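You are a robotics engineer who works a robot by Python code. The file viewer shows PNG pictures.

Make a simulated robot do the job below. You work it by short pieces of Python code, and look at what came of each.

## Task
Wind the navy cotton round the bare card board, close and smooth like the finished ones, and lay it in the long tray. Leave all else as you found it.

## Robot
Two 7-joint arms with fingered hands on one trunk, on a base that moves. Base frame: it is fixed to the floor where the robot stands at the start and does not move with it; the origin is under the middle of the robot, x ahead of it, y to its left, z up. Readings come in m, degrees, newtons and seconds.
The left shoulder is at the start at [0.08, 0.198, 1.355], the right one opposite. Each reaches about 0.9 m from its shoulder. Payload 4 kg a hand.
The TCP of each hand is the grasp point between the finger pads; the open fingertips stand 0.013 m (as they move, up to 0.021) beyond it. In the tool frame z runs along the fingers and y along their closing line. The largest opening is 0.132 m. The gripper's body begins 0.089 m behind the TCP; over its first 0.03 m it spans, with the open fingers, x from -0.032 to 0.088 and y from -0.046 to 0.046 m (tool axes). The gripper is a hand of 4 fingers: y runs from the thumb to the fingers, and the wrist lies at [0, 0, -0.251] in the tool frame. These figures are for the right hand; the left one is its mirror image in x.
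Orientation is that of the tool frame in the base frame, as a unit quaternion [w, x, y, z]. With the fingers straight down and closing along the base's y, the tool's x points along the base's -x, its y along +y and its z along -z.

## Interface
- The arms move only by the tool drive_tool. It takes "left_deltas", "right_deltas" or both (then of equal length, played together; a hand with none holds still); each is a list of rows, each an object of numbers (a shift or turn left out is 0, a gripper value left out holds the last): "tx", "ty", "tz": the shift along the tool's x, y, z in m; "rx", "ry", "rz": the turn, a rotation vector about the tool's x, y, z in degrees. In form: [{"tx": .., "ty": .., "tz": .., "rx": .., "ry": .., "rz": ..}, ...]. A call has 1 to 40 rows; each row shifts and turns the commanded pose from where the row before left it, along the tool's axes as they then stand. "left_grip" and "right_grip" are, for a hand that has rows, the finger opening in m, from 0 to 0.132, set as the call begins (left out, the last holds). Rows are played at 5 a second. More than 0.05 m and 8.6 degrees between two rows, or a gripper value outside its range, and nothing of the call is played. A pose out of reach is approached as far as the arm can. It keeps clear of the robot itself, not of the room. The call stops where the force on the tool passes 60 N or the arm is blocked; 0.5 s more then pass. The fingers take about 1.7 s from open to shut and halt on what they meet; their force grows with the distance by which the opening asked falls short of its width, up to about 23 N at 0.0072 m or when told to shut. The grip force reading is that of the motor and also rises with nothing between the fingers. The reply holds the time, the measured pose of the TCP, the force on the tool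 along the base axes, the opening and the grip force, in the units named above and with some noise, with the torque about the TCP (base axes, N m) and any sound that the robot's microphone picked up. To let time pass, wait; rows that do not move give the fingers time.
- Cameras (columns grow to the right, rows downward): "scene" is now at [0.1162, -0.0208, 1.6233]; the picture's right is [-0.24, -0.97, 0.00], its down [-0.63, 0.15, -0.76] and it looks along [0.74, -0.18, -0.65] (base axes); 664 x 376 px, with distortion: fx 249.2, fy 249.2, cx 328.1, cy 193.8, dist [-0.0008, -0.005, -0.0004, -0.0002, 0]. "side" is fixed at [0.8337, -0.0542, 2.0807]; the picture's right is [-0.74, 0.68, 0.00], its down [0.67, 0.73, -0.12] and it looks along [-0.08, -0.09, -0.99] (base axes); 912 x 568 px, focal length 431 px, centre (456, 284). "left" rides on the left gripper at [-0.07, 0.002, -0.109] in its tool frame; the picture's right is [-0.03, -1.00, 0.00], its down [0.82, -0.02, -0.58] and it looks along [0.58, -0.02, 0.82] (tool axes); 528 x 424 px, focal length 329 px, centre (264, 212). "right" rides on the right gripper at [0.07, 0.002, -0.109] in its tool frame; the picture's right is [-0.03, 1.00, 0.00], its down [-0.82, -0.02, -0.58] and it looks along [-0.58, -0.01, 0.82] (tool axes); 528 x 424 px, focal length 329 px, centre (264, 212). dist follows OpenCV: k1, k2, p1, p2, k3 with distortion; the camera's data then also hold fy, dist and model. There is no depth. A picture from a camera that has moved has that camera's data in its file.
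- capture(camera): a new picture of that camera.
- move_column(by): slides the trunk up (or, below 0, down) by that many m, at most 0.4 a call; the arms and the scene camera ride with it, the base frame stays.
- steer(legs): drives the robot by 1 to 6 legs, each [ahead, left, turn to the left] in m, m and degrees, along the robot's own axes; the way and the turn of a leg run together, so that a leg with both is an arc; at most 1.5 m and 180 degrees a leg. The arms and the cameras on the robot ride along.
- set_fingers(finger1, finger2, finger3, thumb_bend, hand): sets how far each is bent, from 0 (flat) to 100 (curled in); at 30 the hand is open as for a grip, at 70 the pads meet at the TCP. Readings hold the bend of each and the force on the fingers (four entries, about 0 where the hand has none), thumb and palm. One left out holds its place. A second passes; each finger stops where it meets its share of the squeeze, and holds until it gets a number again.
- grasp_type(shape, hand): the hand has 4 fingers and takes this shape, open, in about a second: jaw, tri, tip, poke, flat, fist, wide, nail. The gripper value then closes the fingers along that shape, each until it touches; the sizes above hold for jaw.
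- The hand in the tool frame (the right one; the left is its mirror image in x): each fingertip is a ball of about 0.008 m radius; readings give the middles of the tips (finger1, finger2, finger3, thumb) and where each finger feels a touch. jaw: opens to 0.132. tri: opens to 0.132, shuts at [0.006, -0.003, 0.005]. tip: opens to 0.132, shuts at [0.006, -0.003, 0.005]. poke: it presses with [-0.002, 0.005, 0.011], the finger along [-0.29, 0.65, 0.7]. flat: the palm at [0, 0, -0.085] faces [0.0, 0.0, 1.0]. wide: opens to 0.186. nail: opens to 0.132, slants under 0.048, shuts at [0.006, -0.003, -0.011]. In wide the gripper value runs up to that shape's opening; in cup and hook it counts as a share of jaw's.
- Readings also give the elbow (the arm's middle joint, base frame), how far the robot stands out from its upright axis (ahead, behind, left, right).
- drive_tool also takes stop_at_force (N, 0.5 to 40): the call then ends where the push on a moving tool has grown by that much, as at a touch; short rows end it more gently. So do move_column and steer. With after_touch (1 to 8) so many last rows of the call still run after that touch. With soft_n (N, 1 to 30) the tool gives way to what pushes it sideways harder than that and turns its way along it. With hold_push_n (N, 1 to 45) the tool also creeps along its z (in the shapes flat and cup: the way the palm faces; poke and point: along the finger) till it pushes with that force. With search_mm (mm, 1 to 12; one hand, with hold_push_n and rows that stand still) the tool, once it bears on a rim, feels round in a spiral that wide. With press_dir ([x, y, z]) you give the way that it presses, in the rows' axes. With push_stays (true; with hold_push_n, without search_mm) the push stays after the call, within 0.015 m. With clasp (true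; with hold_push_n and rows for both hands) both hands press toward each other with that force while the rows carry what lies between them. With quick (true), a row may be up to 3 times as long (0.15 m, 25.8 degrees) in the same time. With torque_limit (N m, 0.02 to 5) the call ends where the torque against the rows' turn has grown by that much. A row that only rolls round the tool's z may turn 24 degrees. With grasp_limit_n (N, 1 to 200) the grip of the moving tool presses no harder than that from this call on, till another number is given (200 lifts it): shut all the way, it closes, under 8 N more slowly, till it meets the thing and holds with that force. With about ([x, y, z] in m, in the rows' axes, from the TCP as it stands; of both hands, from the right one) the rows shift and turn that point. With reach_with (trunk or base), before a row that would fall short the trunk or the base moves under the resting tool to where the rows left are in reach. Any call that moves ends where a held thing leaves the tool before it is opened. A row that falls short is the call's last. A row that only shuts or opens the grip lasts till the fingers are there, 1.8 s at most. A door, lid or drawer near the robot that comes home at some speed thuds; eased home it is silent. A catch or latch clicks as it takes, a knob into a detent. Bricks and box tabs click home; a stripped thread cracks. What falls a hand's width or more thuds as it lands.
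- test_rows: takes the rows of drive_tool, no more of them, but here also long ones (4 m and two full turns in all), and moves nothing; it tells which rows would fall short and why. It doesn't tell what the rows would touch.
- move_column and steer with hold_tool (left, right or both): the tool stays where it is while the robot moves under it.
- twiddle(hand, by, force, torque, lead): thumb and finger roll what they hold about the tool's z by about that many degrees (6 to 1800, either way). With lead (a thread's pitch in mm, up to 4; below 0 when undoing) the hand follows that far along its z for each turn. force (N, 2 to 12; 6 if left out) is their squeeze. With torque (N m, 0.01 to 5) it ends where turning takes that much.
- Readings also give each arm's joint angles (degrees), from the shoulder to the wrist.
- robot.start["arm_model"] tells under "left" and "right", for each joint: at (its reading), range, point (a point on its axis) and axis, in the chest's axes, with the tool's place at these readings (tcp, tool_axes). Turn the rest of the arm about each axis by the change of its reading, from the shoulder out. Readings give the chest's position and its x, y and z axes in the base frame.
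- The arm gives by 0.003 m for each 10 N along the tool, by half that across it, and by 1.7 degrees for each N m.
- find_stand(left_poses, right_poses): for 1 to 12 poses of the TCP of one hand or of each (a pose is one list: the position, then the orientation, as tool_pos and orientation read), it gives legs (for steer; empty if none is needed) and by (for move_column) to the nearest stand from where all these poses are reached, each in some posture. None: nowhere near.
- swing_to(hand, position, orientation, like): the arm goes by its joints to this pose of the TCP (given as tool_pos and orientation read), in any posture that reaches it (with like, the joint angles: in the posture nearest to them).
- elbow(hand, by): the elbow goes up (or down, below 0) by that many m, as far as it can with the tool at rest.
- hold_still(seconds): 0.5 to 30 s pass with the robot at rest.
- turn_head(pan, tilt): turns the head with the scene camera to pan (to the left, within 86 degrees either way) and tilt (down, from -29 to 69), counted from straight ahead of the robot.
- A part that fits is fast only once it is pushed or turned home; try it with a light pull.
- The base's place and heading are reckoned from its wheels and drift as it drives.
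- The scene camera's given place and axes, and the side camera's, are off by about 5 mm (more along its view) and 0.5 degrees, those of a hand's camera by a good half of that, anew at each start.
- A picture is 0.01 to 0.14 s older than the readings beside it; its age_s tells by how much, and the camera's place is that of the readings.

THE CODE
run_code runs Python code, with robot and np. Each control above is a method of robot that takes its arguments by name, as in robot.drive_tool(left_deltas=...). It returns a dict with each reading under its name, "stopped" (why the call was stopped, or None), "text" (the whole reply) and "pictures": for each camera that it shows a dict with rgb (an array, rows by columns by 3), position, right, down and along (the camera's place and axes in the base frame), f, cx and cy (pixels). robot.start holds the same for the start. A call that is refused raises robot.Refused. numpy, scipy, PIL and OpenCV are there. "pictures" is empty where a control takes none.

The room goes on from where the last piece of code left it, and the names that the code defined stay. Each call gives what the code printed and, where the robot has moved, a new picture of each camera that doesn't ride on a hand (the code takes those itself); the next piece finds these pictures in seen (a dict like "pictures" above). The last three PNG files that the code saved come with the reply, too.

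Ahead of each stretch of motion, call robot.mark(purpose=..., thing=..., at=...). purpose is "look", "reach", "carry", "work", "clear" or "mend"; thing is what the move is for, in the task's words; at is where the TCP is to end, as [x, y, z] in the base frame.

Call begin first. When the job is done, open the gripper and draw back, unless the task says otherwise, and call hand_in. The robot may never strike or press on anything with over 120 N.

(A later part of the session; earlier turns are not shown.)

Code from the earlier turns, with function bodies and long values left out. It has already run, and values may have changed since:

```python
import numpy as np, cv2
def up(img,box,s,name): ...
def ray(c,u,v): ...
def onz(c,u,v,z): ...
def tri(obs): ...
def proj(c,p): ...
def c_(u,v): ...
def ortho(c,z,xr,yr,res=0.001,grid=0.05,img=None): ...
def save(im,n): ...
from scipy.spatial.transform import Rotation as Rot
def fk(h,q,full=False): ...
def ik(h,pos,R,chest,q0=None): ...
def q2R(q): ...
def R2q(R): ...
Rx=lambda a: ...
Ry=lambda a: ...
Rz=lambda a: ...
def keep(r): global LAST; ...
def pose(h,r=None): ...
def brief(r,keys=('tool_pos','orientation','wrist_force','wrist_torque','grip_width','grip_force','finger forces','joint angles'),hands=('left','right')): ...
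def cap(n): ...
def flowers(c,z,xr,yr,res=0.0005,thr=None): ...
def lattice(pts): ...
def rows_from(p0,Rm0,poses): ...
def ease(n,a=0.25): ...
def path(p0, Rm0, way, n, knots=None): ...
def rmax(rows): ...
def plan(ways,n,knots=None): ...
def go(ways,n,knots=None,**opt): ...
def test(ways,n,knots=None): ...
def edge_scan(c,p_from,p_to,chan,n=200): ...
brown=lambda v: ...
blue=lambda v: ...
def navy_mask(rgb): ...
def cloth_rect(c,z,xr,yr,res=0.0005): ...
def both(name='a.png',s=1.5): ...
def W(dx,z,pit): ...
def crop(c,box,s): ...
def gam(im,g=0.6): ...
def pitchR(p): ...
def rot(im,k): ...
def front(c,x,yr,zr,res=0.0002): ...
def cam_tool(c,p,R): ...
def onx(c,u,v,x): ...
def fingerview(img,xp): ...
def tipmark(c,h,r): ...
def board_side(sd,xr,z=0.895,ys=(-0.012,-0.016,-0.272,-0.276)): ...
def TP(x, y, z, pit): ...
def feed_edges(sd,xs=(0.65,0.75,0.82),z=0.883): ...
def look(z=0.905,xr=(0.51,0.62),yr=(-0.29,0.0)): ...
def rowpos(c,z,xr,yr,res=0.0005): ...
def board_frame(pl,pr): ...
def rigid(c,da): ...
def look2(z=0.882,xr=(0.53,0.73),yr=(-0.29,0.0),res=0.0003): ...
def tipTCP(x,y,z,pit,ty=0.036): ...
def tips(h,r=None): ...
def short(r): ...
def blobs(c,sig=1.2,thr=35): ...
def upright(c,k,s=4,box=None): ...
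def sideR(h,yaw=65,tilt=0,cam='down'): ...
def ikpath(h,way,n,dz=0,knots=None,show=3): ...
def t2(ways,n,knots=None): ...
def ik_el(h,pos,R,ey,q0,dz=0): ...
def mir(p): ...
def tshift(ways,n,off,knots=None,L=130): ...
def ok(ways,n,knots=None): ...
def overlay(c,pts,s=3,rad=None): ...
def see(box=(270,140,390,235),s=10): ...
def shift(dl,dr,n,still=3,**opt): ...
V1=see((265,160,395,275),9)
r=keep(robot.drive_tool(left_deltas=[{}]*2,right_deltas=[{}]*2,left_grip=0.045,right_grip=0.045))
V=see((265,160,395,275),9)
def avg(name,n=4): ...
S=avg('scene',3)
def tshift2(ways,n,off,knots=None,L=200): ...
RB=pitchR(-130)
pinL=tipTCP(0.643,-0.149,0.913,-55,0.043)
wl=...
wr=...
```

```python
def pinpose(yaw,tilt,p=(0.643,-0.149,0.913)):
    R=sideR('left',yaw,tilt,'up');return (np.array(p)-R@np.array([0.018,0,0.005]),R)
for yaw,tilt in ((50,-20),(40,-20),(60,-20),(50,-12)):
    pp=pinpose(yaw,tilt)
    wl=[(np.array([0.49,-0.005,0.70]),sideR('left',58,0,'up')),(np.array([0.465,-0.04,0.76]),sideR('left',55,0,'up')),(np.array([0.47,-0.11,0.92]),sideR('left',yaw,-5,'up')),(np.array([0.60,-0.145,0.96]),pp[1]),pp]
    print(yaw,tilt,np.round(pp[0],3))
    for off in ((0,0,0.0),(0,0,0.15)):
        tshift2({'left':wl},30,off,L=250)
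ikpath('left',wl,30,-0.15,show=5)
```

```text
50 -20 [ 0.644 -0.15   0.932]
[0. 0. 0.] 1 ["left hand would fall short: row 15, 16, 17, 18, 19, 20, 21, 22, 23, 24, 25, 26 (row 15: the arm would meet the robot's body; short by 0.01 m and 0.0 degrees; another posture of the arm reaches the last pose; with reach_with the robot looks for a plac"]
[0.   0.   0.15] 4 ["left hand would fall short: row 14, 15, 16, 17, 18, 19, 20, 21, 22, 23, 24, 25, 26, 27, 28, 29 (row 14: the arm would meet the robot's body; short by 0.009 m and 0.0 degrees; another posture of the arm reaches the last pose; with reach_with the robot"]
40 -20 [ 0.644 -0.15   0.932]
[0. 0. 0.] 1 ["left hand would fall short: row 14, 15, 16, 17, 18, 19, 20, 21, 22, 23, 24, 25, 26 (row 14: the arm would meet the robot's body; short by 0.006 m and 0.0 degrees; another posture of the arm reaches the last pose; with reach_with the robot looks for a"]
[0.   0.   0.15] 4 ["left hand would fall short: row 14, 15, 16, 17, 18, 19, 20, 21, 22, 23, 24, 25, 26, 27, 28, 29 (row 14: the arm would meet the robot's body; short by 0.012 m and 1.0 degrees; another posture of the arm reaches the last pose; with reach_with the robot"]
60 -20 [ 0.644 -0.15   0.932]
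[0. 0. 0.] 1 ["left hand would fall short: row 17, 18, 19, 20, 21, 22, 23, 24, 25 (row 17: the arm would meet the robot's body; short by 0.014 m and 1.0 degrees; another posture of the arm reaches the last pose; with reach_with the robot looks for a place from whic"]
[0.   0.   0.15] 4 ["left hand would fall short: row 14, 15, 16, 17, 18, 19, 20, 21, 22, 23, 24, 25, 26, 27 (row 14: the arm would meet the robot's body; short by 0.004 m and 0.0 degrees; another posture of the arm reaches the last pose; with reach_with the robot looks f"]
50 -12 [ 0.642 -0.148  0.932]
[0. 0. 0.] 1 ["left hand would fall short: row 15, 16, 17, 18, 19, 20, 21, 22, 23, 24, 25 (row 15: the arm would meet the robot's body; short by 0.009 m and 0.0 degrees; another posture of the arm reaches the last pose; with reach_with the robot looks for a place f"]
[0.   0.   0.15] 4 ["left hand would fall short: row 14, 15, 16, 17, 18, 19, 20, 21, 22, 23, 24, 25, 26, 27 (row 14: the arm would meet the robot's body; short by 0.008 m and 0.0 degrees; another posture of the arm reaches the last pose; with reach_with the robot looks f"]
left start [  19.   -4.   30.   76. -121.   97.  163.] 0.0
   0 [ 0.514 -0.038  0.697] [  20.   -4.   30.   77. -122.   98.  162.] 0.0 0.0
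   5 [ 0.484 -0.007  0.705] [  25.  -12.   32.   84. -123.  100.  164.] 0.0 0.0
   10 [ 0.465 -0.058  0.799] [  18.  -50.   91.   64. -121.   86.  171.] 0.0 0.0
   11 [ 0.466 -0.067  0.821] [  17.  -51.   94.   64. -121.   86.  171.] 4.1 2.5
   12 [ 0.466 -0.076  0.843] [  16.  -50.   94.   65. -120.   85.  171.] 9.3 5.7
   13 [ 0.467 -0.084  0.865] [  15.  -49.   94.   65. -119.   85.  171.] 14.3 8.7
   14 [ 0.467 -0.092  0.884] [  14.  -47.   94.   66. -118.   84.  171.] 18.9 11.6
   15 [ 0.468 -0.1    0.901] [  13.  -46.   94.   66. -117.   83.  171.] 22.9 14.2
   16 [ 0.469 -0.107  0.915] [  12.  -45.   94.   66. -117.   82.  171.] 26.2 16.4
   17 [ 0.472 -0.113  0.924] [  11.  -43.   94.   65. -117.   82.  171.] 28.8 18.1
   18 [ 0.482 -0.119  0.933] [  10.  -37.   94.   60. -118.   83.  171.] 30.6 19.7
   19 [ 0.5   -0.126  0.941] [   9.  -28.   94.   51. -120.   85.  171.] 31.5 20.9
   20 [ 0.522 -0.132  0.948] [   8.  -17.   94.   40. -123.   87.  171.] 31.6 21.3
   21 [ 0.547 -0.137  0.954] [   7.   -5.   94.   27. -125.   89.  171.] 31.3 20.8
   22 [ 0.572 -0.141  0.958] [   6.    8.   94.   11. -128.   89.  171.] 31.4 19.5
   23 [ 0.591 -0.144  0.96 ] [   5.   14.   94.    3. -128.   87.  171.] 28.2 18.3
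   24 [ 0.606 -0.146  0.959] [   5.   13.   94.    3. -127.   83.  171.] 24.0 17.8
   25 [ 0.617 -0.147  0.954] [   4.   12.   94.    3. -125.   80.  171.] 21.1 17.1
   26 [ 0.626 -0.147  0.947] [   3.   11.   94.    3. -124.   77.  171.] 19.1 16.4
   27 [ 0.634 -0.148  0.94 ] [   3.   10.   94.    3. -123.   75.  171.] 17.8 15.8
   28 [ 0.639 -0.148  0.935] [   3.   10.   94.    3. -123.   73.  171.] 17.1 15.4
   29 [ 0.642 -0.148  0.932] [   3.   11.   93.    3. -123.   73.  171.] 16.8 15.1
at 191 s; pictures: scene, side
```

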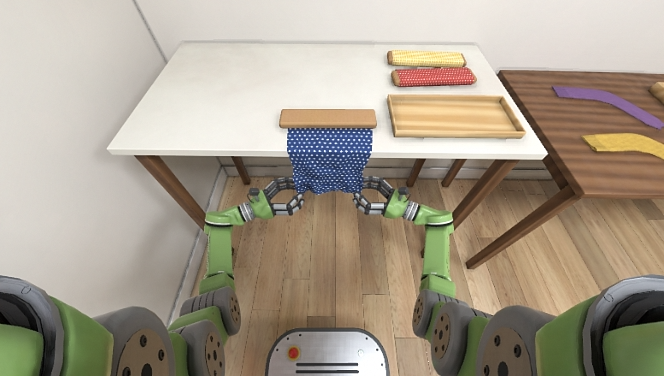

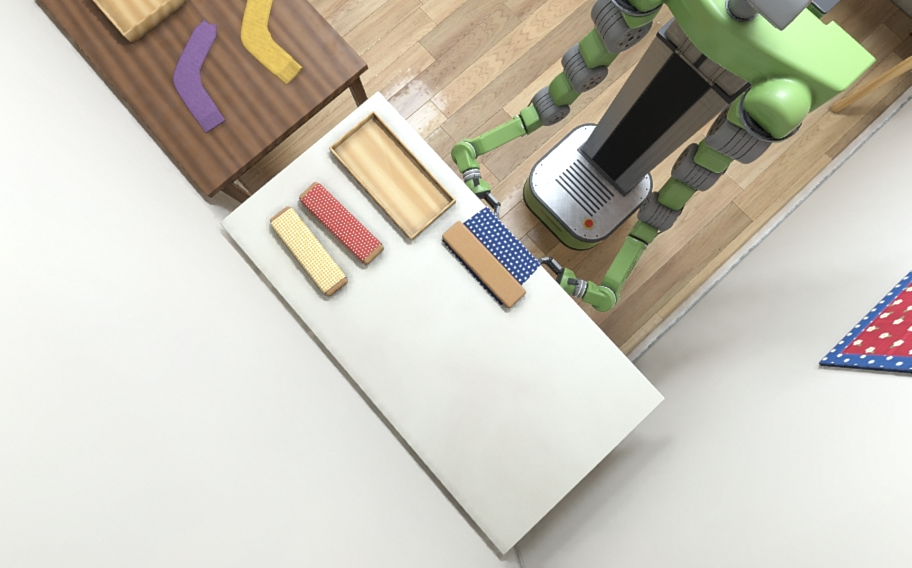

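```python
def rollR(h,yaw,tilt,roll):
    # roll 0 = camera outward, 90 = camera up
    R=sideR(h,yaw,tilt,'up');s=1 if h=='left' else -1
    return R@Rot.from_euler('z',s*(roll-90),degrees=True).as_matrix()
print(np.round(rollR('left',0,0,0),2),np.round(pitchR(-90),2))
for pit in (-55,-65):
  pinL=tipTCP(0.643,-0.149,0.913,pit,0.043)
  for a in ((0.51,0.005,0.70),(0.52,0.02,0.70)):
    wl=[(np.array(a),rollR('left',45,0,75)),(np.array([0.50,0.0,0.71]),rollR('left',10,0,20)),(np.array([0.475,-0.06,0.80]),pitchR(-90)),(np.array([0.48,-0.12,0.95]),pitchR(-80)),(np.array([0.60,-0.145,0.985]),pitchR(pit)),pinL]
    for off in ((0,0,0.0),(0,0,0.15)):
        tshift2({'left':wl},32,off,L=250)
ikpath('left',wl,32,-0.15,show=3)
```

```text
[[ 0.  0.  1.]
 [-1.  0.  0.]
 [-0. -1.  0.]] [[-0.   -0.    1.  ]
 [-1.    0.01  0.  ]
 [-0.01 -1.   -0.  ]]
[0. 0. 0.] 1 ["left hand would fall short: row 14, 15, 16, 17, 18, 19, 20, 21, 22, 23, 24, 25, 26, 27, 28, 29 (row 14: the arm would meet the robot's body; short by 0.002 m and 7.0 degrees; another posture of the arm reaches the last pose; with reach_with the robot"]
[0.   0.   0.15] 4 ["left hand would fall short: row 11, 12, 13, 14, 15, 16, 17, 18, 19, 20, 21, 22, 23, 24, 25, 26, 27, 28, 29, 30, 31, 32 (row 11: the arm would meet the robot's body; short by 0.001 m and 3.0 degrees; another posture of the arm reaches the last pose; w"]
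[0. 0. 0.] 1 ["left hand would fall short: row 14, 15, 16, 17, 18, 19, 20, 21, 22, 23, 24, 25, 26, 27, 28, 29 (row 14: the arm would meet the robot's body; short by 0.004 m and 6.0 degrees; another posture of the arm reaches the last pose; with reach_with the robot"]
[0.   0.   0.15] 4 ["left hand would fall short: row 12, 13, 14, 15, 16, 17, 18, 19, 20, 21, 22, 23, 24, 25, 26, 27, 28, 29, 30, 31, 32 (row 12: the arm would meet the robot's body; short by 0.001 m and 7.0 degrees; another posture of the arm reaches the last pose; with "]
[0. 0. 0.] 1 ["left hand would fall short: row 14, 15, 16, 17, 18, 19, 20, 21, 22, 23, 24, 25, 26, 27, 28, 29 (row 14: the arm would meet the robot's body; short by 0.002 m and 7.0 degrees; another posture of the arm reaches the last pose; with reach_with the robot"]
[0.   0.   0.15] 4 ["left hand would fall short: row 12, 13, 14, 15, 16, 17, 18, 19, 20, 21, 22, 23, 24, 25, 26, 27, 28, 29, 30, 31, 32 (row 12: the arm would meet the robot's body; short by 0.002 m and 7.0 degrees; another posture of the arm reaches the last pose; with "]
[0. 0. 0.] 1 ["left hand would fall short: row 14, 15, 16, 17, 18, 19, 20, 21, 22, 23, 24, 25, 26, 27, 28, 29 (row 14: the arm would meet the robot's body; short by 0.003 m and 5.0 degrees; another posture of the arm reaches the last pose; with reach_with the robot"]
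[0.   0.   0.15] 4 ["left hand would fall short: row 12, 13, 14, 15, 16, 17, 18, 19, 20, 21, 22, 23, 24, 25, 26, 27, 28, 29, 30, 31, 32 (row 12: the arm would meet the robot's body; short by 0.001 m and 6.0 degrees; another posture of the arm reaches the last pose; with "]
left start [  19.   -4.   30.   76. -121.   97.  163.] 0.0
   0 [ 0.517 -0.038  0.697] [  20.   -4.   30.   77. -121.   97.  164.] 0.0 0.0
   3 [ 0.519 -0.005  0.698] [  23.   -9.   35.   77. -120.   93.  171.] 0.0 0.0
   6 [0.52 0.02 0.7 ] [  24.  -37.   84.   40. -111.   80.  171.] 0.0 0.0
   7 [0.519 0.02  0.701] [  23.  -43.   94.   31. -104.   76.  171.] 0.6 0.4
   8 [0.518 0.019 0.702] [ 22. -46.  94.  30. -97.  72. 171.] 4.4 2.9
   9 [0.517 0.017 0.702] [ 20. -49.  94.  30. -88.  66. 171.] 7.7 5.2
   10 [0.515 0.016 0.703] [ 16. -53.  94.  33. -77.  59. 171.] 10.1 7.0
   11 [0.512 0.013 0.704] [ 10. -58.  94.  38. -63.  48. 171.] 11.2 8.2
   12 [0.51  0.011 0.705] [  4. -64.  94.  45. -49.  36. 171.] 11.1 8.1
   13 [0.507 0.007 0.706] [  0. -65.  94.  48. -38.  28. 171.] 12.8 7.2
   14 [0.503 0.004 0.708] [ -5. -65.  83.  67. -21.  10. 171.] 8.4 5.8
   15 [ 0.499 -0.001  0.711] [ -6. -65.  80.  75. -11.   1. 171.] 4.3 3.0
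   16 [ 0.49  -0.017  0.731] [ -8. -60.  70.  88.  -0.  -8. 171.] 2.0 1.3
   17 [ 0.48  -0.04   0.766] [ -9. -65.  74.  91.   7. -11. 171.] 10.5 7.1
   18 [ 0.475 -0.061  0.801] [-10. -65.  75.  95.  15. -15. 171.] 18.8 12.8
   19 [ 0.475 -0.077  0.837] [-11. -65.  80.  97.  18. -23. 171.] 22.4 15.6
   20 [ 0.476 -0.092  0.878] [-11. -65.  86.  96.  22. -30. 171.] 26.1 18.7
   21 [ 0.477 -0.105  0.915] [-11. -65.  93.  94.  24. -37. 171.] 29.6 21.7
   22 [ 0.479 -0.116  0.943] [-12. -65.  94.  96.  25. -39. 171.] 34.5 24.5
   23 [ 0.488 -0.126  0.96 ] [-12. -58.  94.  93.  27. -44. 171.] 37.7 27.8
   24 [ 0.52  -0.134  0.972] [-12. -45.  94.  83.  29. -49. 171.] 38.6 30.9
   25 [ 0.557 -0.14   0.981] [-11. -31.  94.  70.  30. -53. 171.] 38.6 32.9
   26 [ 0.589 -0.144  0.985] [-11. -20.  94.  58.  31. -56. 171.] 39.1 34.0
   27 [ 0.61  -0.146  0.984] [-11. -12.  94.  49.  32. -57. 171.] 39.1 33.7
   28 [ 0.627 -0.148  0.976] [-11.  -7.  94.  42.  32. -55. 171.] 38.1 32.6
   29 [ 0.64  -0.149  0.967] [-11.  -4.  94.  36.  31. -54. 171.] 37.3 31.4
   30 [ 0.65  -0.149  0.959] [-11.  -2.  94.  31.  31. -52. 171.] 36.7 30.5
   31 [ 0.657 -0.149  0.954] [-11.   0.  94.  28.  31. -51. 171.] 36.4 29.8
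at 191 s; pictures: scene, side
```

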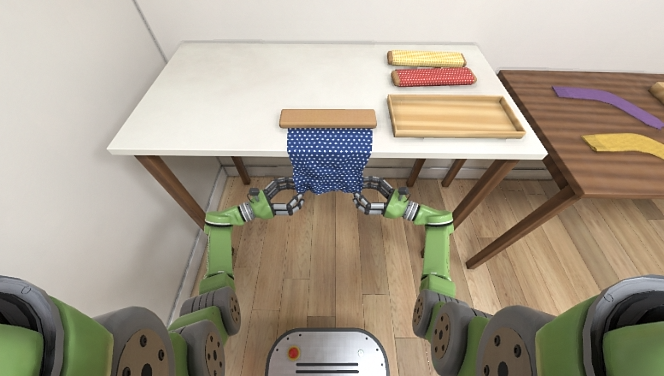

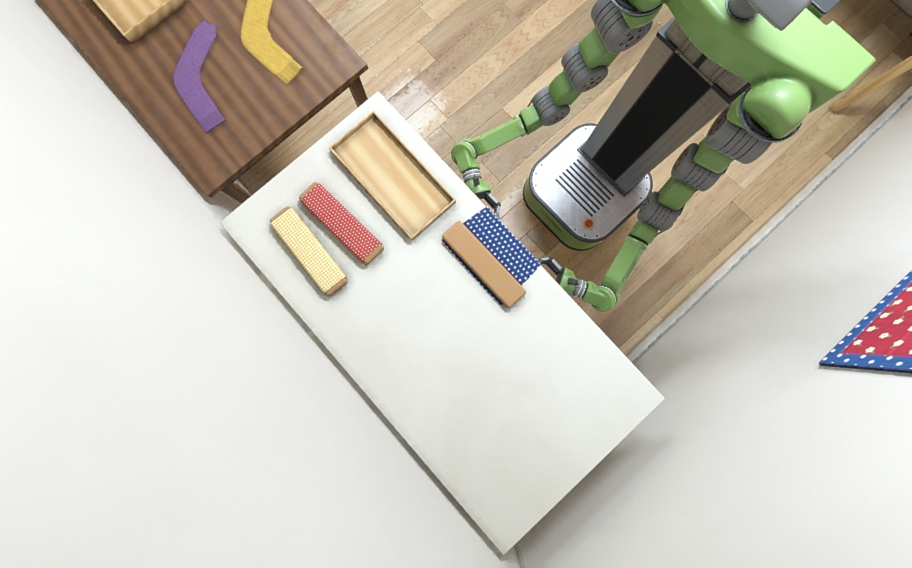

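```python
cands={}
for tl in (0,15):
  for fin in ('up','out'):
    pin=pinpose(0,-25) if fin=='up' else tipTCP(0.643,-0.149,0.913,-60,0.043)
    ro=90 if fin=='up' else 45
    wl=[(np.array([0.505,0.0,0.70]),rollR('left',45,tl/2,90)),(np.array([0.48,-0.02,0.74]),rollR('left',10,tl,90)),(np.array([0.475,-0.09,0.82]),rollR('left',-5,tl,90)),(np.array([0.49,-0.14,0.95]),rollR('left',0,-5,ro)),(np.array([0.60,-0.149,0.985]),pin[1]),pin]
    cands[(tl,fin)]=wl;print(tl,fin)
    for off in ((0,0,0.0),(0,0,0.15)):
        tshift2({'left':wl},32,off,L=200)
ikpath('left',cands[(15,'out')],32,0,show=3)
```

```text
0 up
[0. 0. 0.] 1 ["left hand would fall short: row 15 (row 15: the arm can't take that pose from this posture; short by 0.014 m and 3.0 degrees; another posture of the arm reaches the last pose; with reach_with the robo"]
[0.   0.   0.15] 4 ["left hand would fall short: row 13, 14, 15, 16, 17, 18, 19, 20, 21, 22, 23, 24, 25, 26, 27, 28, 29, 30, 31 (row 13: the arm would meet the robot's body; short by 0.007 m and 5.0 degrees; another postu"]
0 out
[0. 0. 0.] 1 ["left hand would fall short: row 12 (row 12: the arm can't take that pose from this posture; short by 0.005 m and 2.0 degrees; another posture of the arm reaches the last pose; with reach_with the robo"]
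[0.   0.   0.15] 4 ["left hand would fall short: row 12, 13, 14, 15, 16, 17, 18, 19, 20, 21, 22, 23, 24, 25, 26, 27, 28, 29, 30, 31, 32 (row 12: the arm would meet the robot's body; short by 0.009 m and 7.0 degrees; anoth"]
15 up
[0. 0. 0.] 1 ['every row is in reach']
[0.   0.   0.15] 4 ['every row is in reach']
15 out
[0. 0. 0.] 1 ['every row is in reach']
[0.   0.   0.15] 4 ["left hand would fall short: row 15 (row 15: the arm can't take that pose from this posture; short by 0.004 m and 2.0 degrees; another posture of the arm reaches the last pose; with reach_with the robo"]
left start [  19.    7.   13.   55. -117.   98.  135.] 0.0
   0 [ 0.516 -0.038  0.697] [  20.    6.   13.   55. -116.   97.  135.] 0.0 0.0
   3 [ 0.51  -0.01   0.698] [  22.    1.   14.   59. -108.   91.  135.] 0.0 0.0
   6 [ 0.499 -0.001  0.704] [ 19. -11.  15.  68. -88.  72. 133.] 0.0 0.0
   9 [ 0.482 -0.015  0.731] [ -0. -23.  14.  82. -36.  40. 105.] 0.0 0.0
   12 [ 0.475 -0.083  0.809] [-34. -31.  34.  81.  47.  49.  14.] 0.0 0.0
   15 [ 0.478 -0.118  0.882] [-42. -36.  50.  87.  77.  54.  -5.] 0.0 0.0
   18 [ 0.486 -0.137  0.938] [-42. -38.  62.  91. 101.  59. -14.] 0.0 0.0
   21 [ 0.506 -0.144  0.965] [-40. -31.  70.  88. 112.  73. -15.] 0.0 0.0
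   24 [ 0.557 -0.148  0.981] [-34. -15.  73.  74. 120.  87. -12.] 0.0 0.0
   27 [ 0.608 -0.149  0.983] [-28.   0.  70.  63. 128.  92.  -7.] 0.0 0.0
   30 [ 0.652 -0.149  0.958] [-26.   8.  62.  57. 132.  84.  -3.] 0.0 0.0
   31 [ 0.66  -0.149  0.953] [-25.   9.  61.  56. 133.  82.  -3.] 0.0 0.0
at 191 s; pictures: scene, side
```

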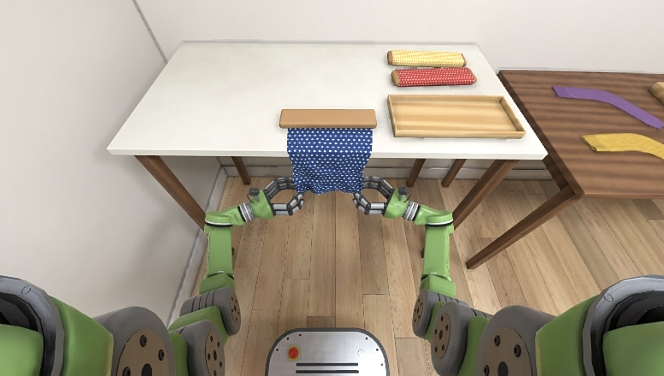

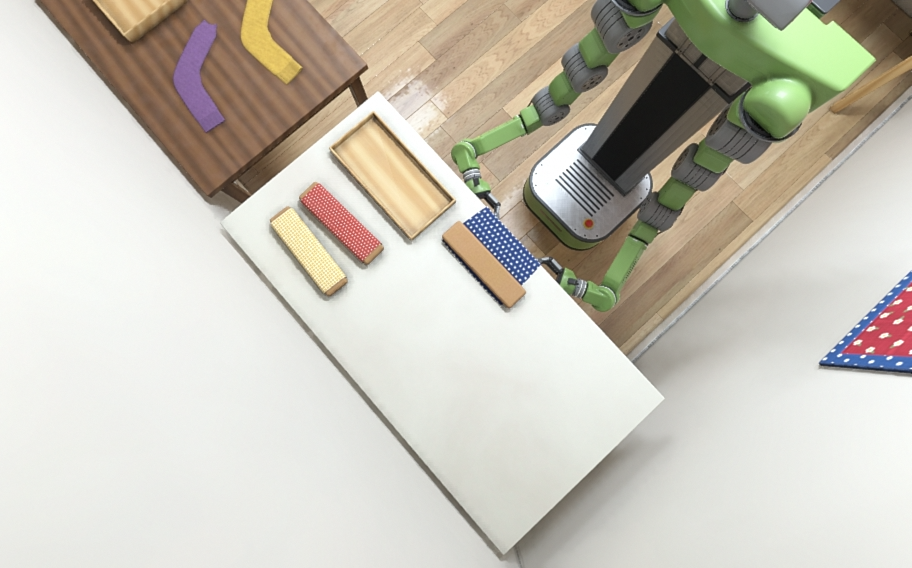

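```python
for yaw in (62,55,50):
    RL0=sideR('left',yaw,0,'up');RR0=sideR('right',yaw,0,'up')
    w={'left':[(np.array([0.505,-0.018,0.72]),RL0),(np.array([0.502,-0.022,0.805]),RL0),(np.array([0.515,-0.056,0.805]),RL0),(np.array([0.515,-0.033,0.805]),RL0)],
       'right':[(np.array([0.505,-0.28,0.725]),RR0),(np.array([0.502,-0.275,0.805]),RR0),(np.array([0.515,-0.24,0.805]),RR0),(np.array([0.515,-0.268,0.805]),RR0)]}
    print(yaw,ok(w,24))
```

```text
62 True
55 True
50 True
at 191 s; pictures: scene, side
```

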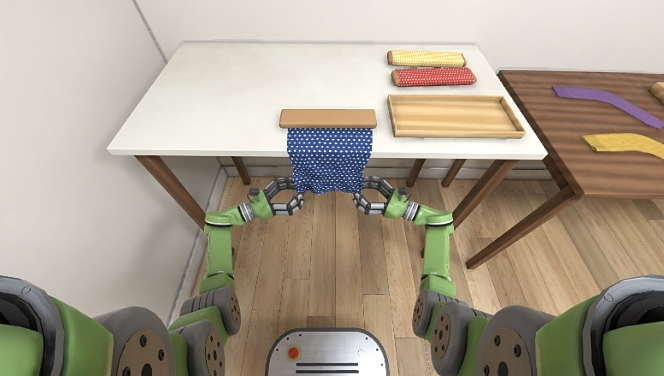

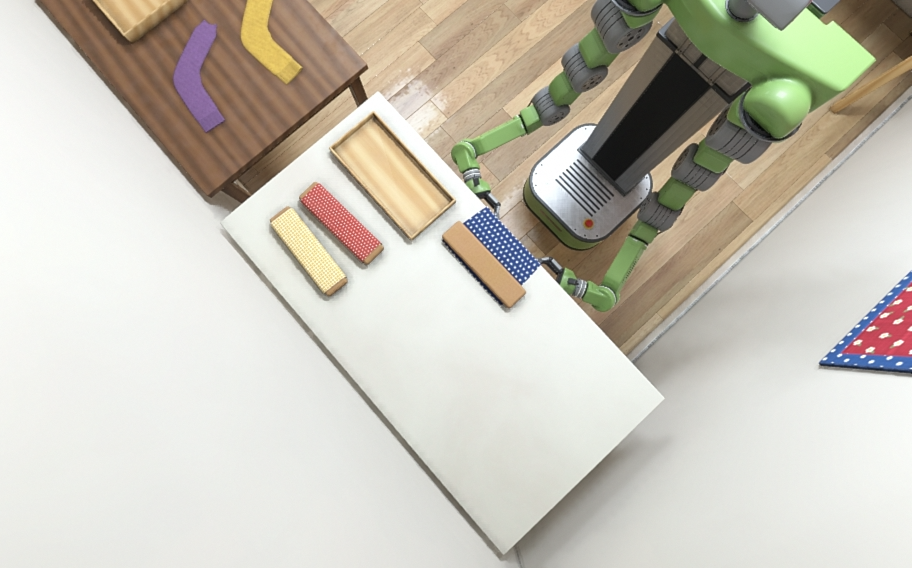

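```python
RL0=sideR('left',62,0,'up');RR0=sideR('right',62,0,'up')
robot.mark(purpose='mend',thing='navy cotton',at=[0.502,-0.022,0.805])
w={'left':[(np.array([0.505,-0.018,0.72]),RL0),(np.array([0.502,-0.022,0.805]),RL0)],'right':[(np.array([0.505,-0.28,0.725]),RR0),(np.array([0.502,-0.275,0.805]),RR0)]}
r=go(w,9); short(r)
V=see((265,120,395,215),9)
PL=np.array([0.515,-0.056,0.805]);PR=np.array([0.515,-0.24,0.805])
ptsL=np.array([PL+RL0@[0.018,0,0.005],PL+RL0@[-0.018,0,0.005]]);ptsR=np.array([PR+RR0@[0.018,0,0.005],PR+RR0@[-0.018,0,0.005]])
save(np.hstack([overlay(V['l'],ptsL)[:1100,400:1300],overlay(V['r'],ptsR)[:1100,300:1200]]),'a.png')
```

```text
t 193.0 stop None []
   left [0.5018, -0.0234, 0.8059] F [0.2, 0.4, 0.2] w 0.0458 ff [0.1, 0.0, 0.0, 0.0, 0.0, 0.1]
   right [0.5036, -0.2739, 0.8053] F [0.5, 0.1, 0.6] w 0.0439 ff [0.1, 0.0, 0.1, 0.1, 0.1, 0.0]
at 193 s; pictures: scene, side, b.png, c.png, a.png
```

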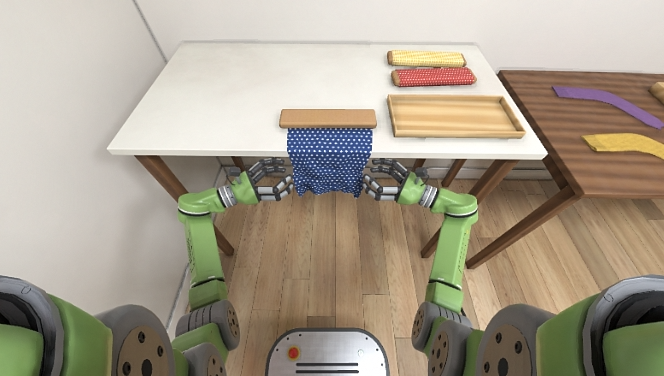

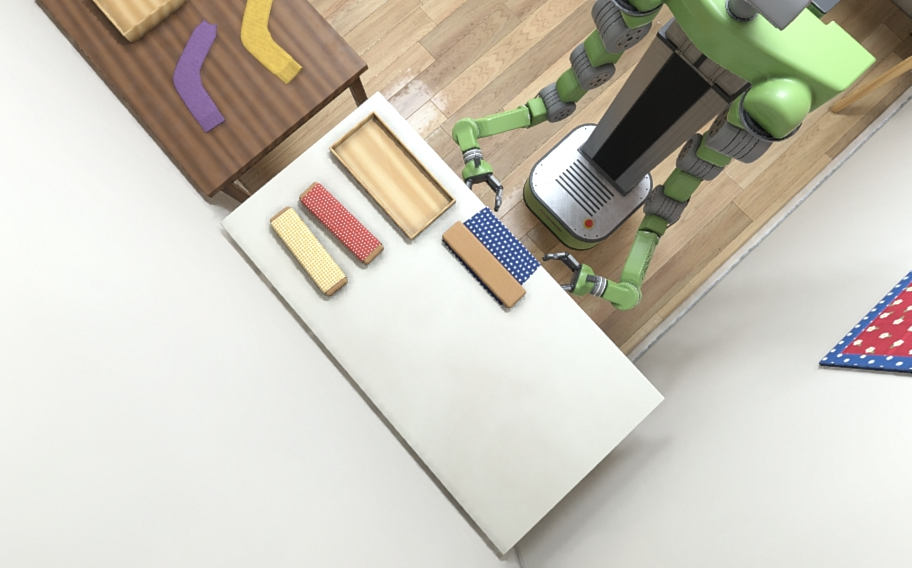

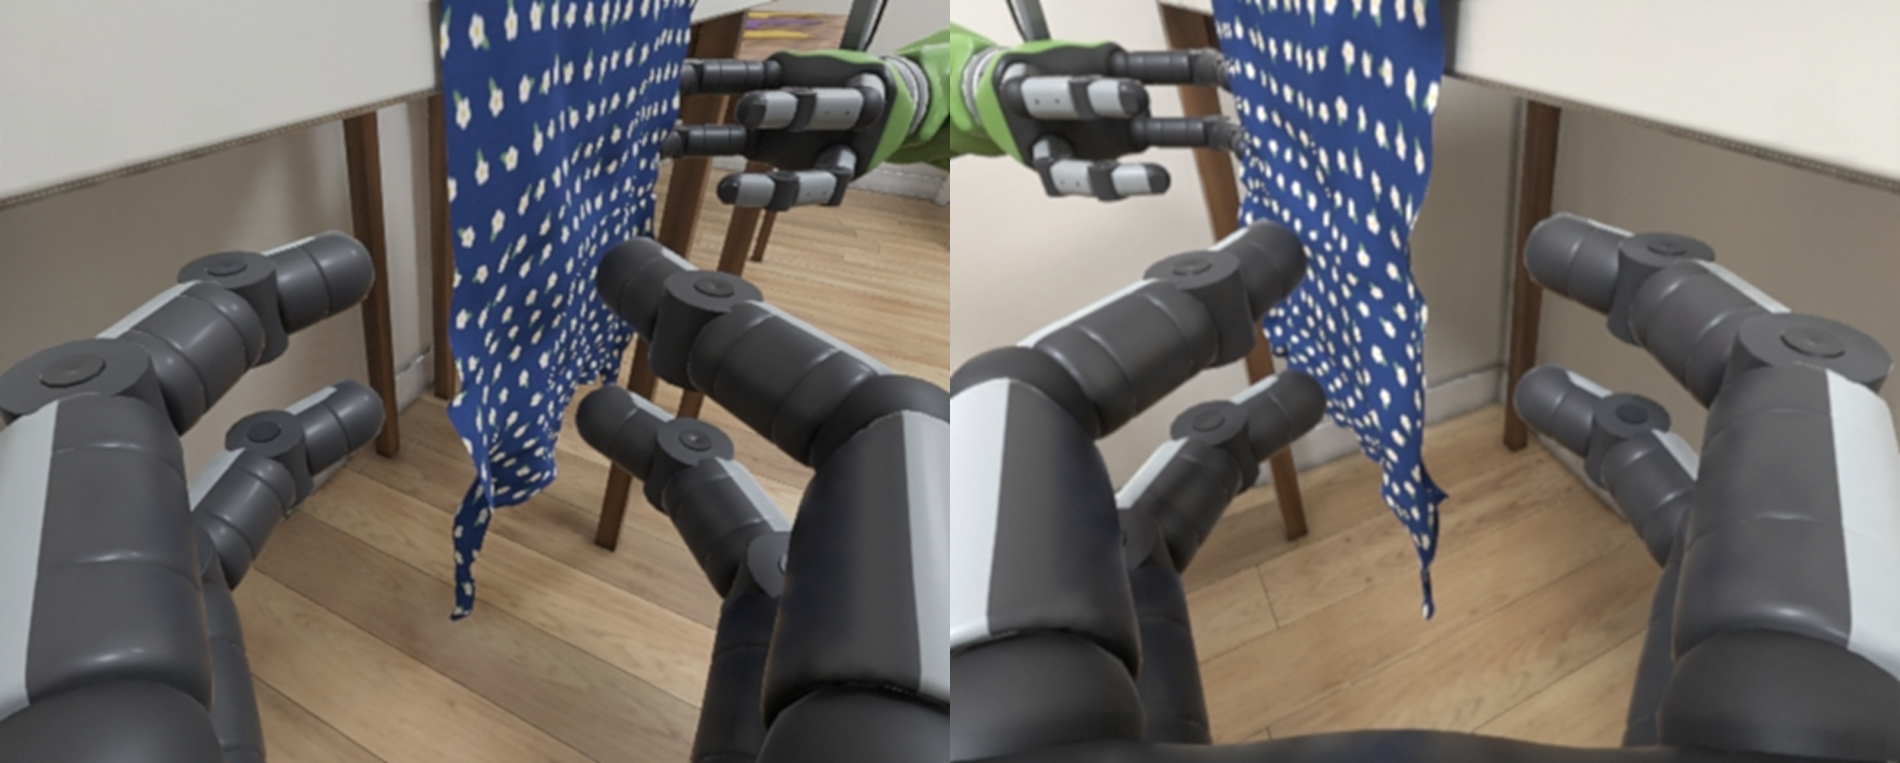

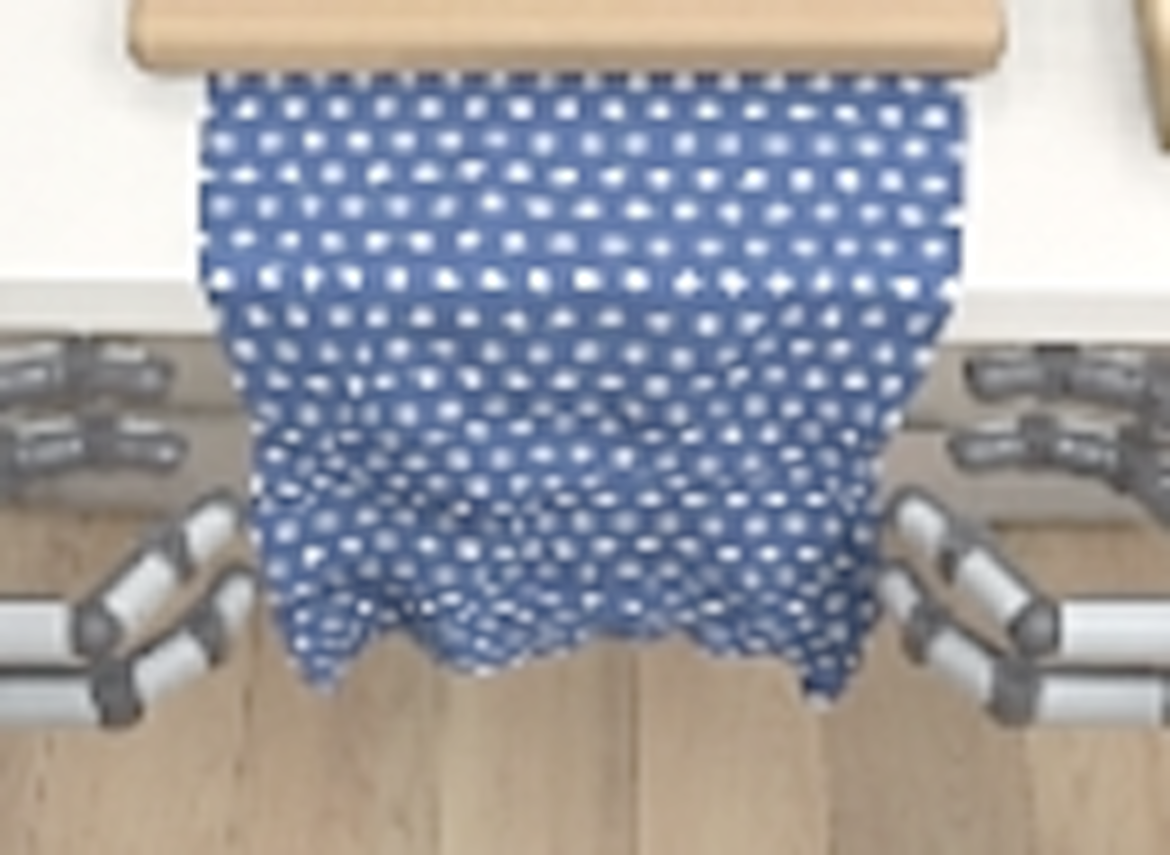

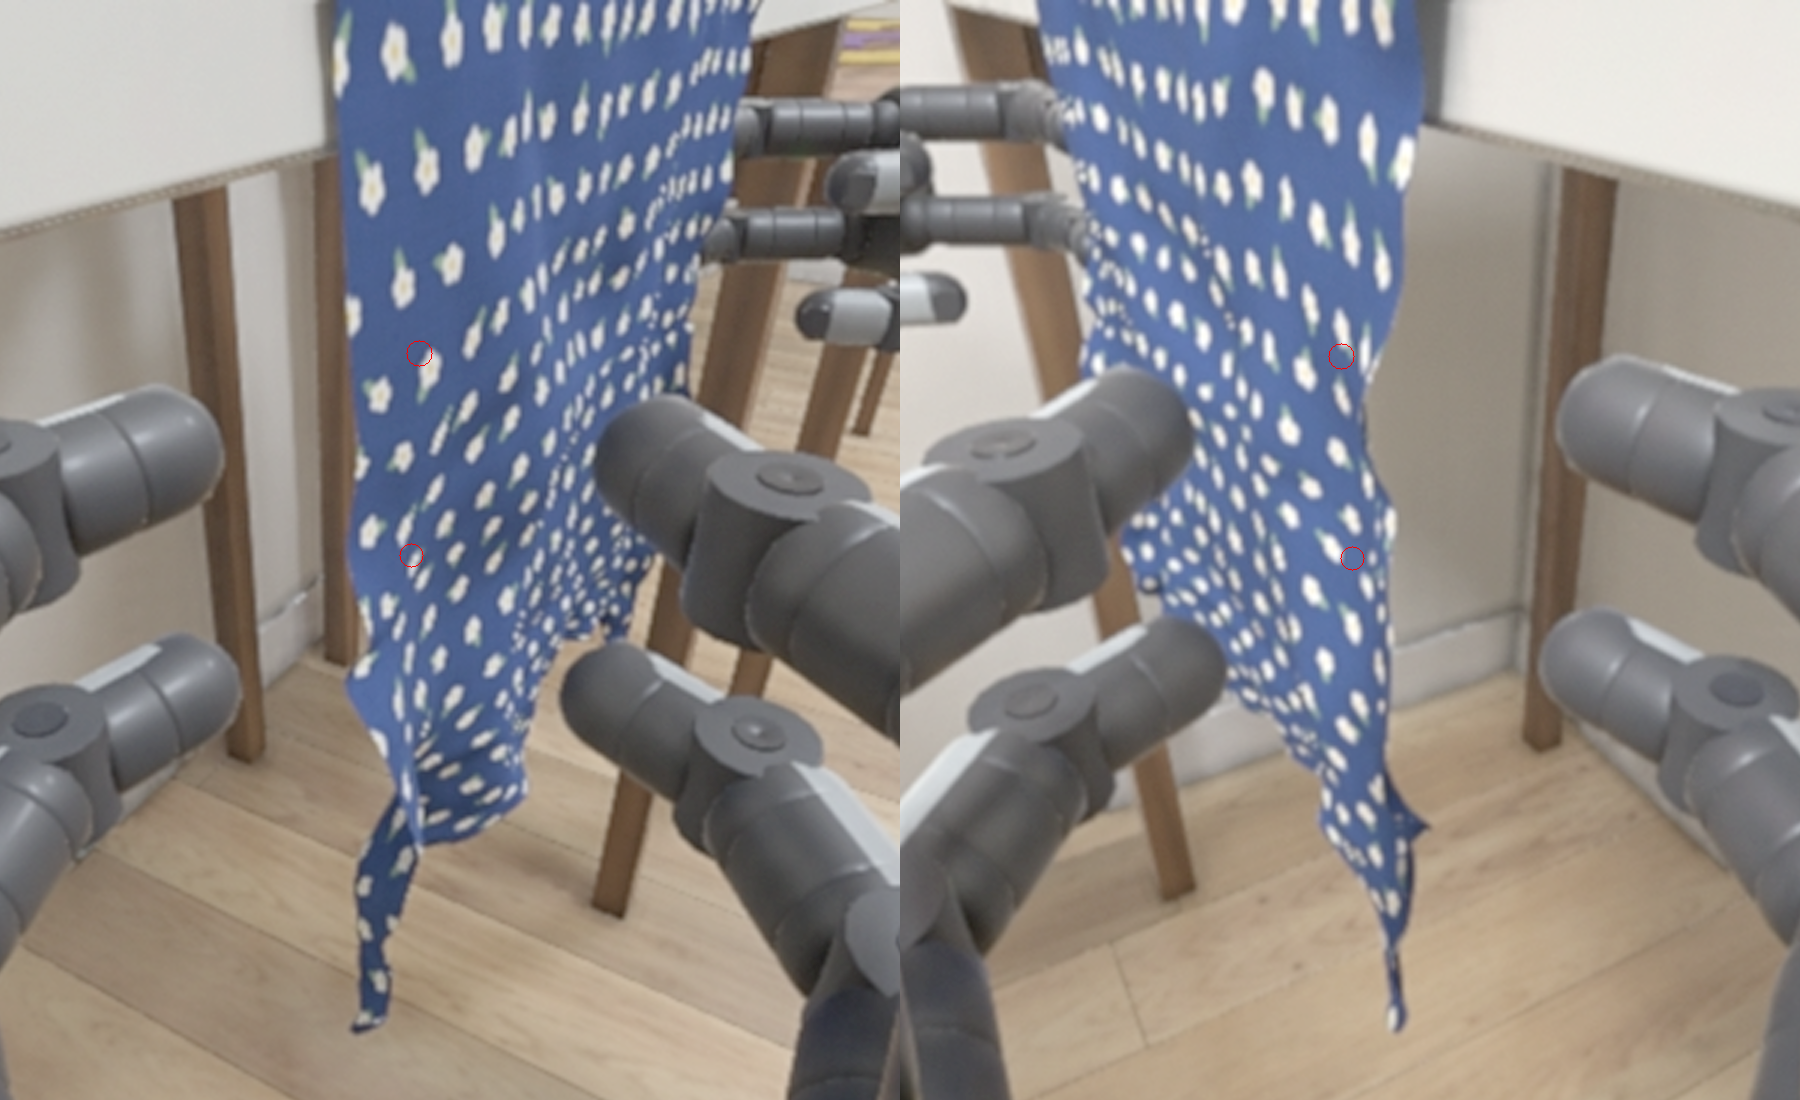

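```python
robot.mark(purpose='mend',thing='navy cotton',at=[0.516,-0.055,0.805])
PL=np.array([0.516,-0.055,0.805]);PR=np.array([0.516,-0.240,0.805])
r=go({'left':[(PL,RL0)],'right':[(PR,RR0)]},5); short(r)
r=keep(robot.drive_tool(left_deltas=[{}]*2,right_deltas=[{}]*2,left_grip=0.0,right_grip=0.0,grasp_limit_n=12)); short(r)
robot.mark(purpose='mend',thing='navy cotton',at=[0.516,-0.042,0.805])
r=shift([0,0.013,0],[0,-0.017,0],9,stop_at_force=5); short(r)
V=see((265,120,395,215),9)
```

```text
t 194.4 stop None []
   left [0.5157, -0.0556, 0.8051] F [-0.6, 0.4, -0.2] w 0.0458 ff [0.0, 0.0, 0.0, 0.1, 0.0, 0.0]
   right [0.515, -0.241, 0.805] F [0.1, -0.1, 0.0] w 0.0439 ff [0.0, 0.0, 0.0, 0.1, 0.0, 0.1]
t 196.9 stop None []
   left [0.5157, -0.0555, 0.8051] F [-0.1, 0.4, -0.2] w 0.0 ff [0.0, 0.1, 0.0, 0.0, 0.0, 0.0]
   right [0.5151, -0.2409, 0.8054] F [11.3, 5.6, 10.6] w 0.0 ff [0.0, 0.0, 0.0, 0.0, 0.1, 0.1]
t 197.6 stop stopped in row 1 (right hand): the force on the tool changed by as much as was asked; the commanded pose now lies on the row's line, as far along as the tool got []
   left [0.5157, -0.0556, 0.8051] F [0.2, -1.2, 0.0] w 0.0 ff [0.0, 0.0, 0.0, 0.0, 0.0, 0.0]
   right [0.5151, -0.2409, 0.8052] F [-0.3, 0.9, 0.0] w 0.0 ff [0.1, 0.0, 0.1, 0.0, 0.0, 0.0]
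at 199 s; pictures: scene, side, b.png, c.png
```

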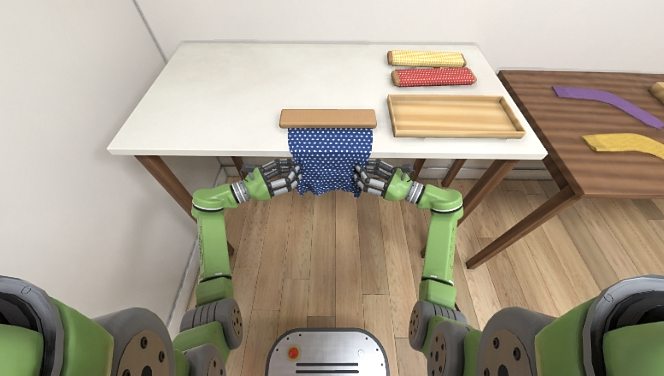

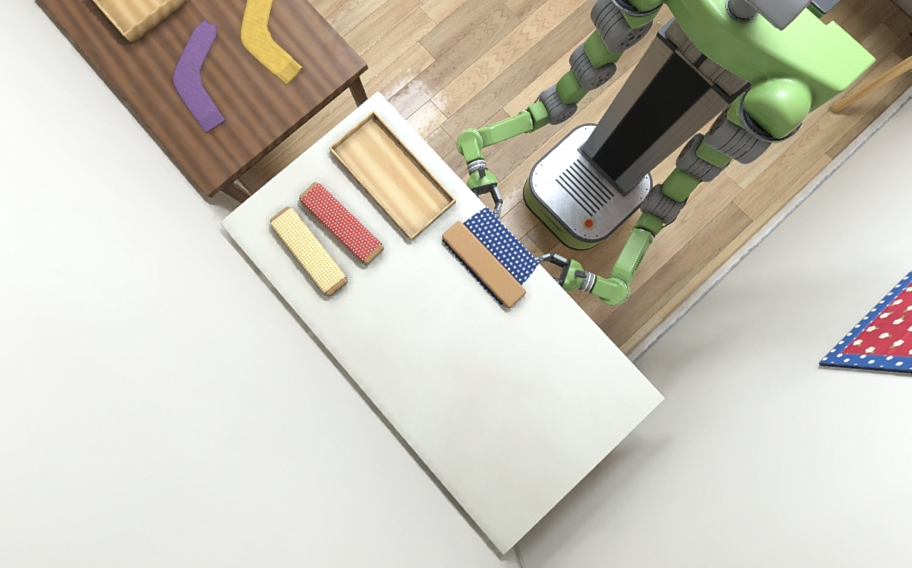

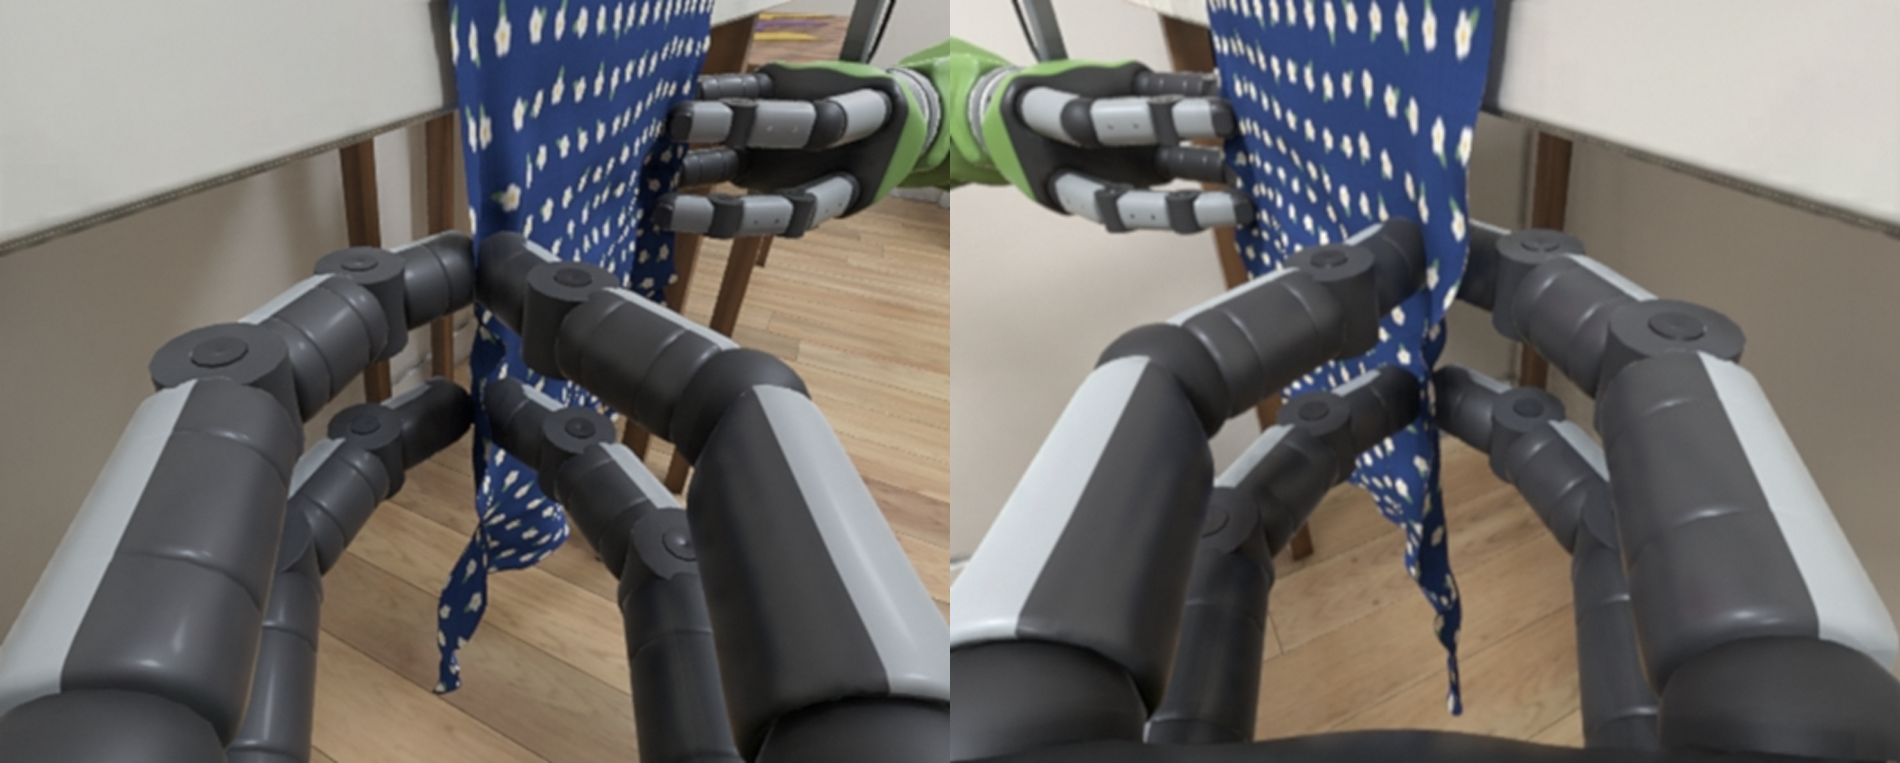

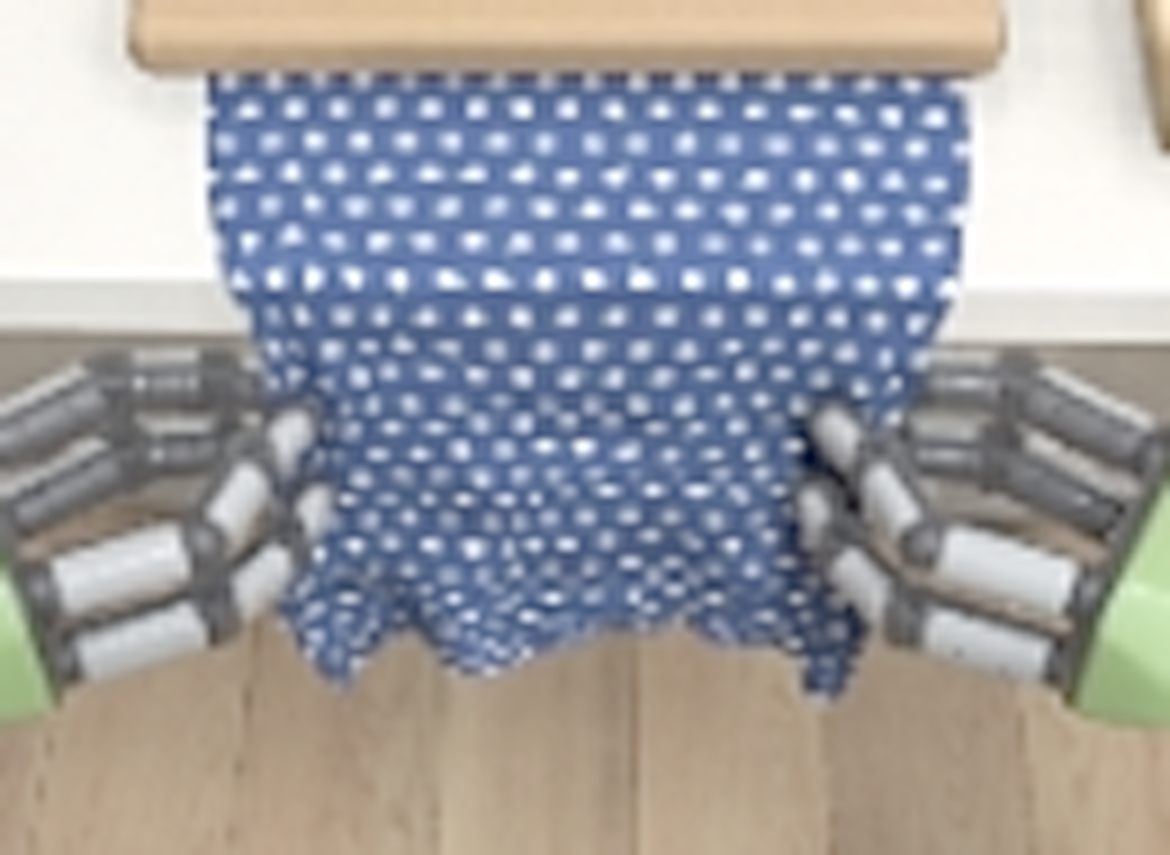

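```python
r=shift([0,0.008,0],[0,-0.012,0],7,stop_at_force=5); short(r)
V=see((265,120,395,215),9)
```

```text
t 204.9 stop None []
   left [0.515, -0.0463, 0.8054] F [0.4, -1.3, -0.3] w 0.0 ff [0.0, 0.1, 0.0, 0.0, 0.0, 0.0]
   right [0.516, -0.2518, 0.8055] F [0.3, 1.6, 0.9] w 0.0 ff [0.0, 0.0, 0.1, 0.1, 0.0, 0.1]
at 206 s; pictures: scene, side, b.png, c.png
```

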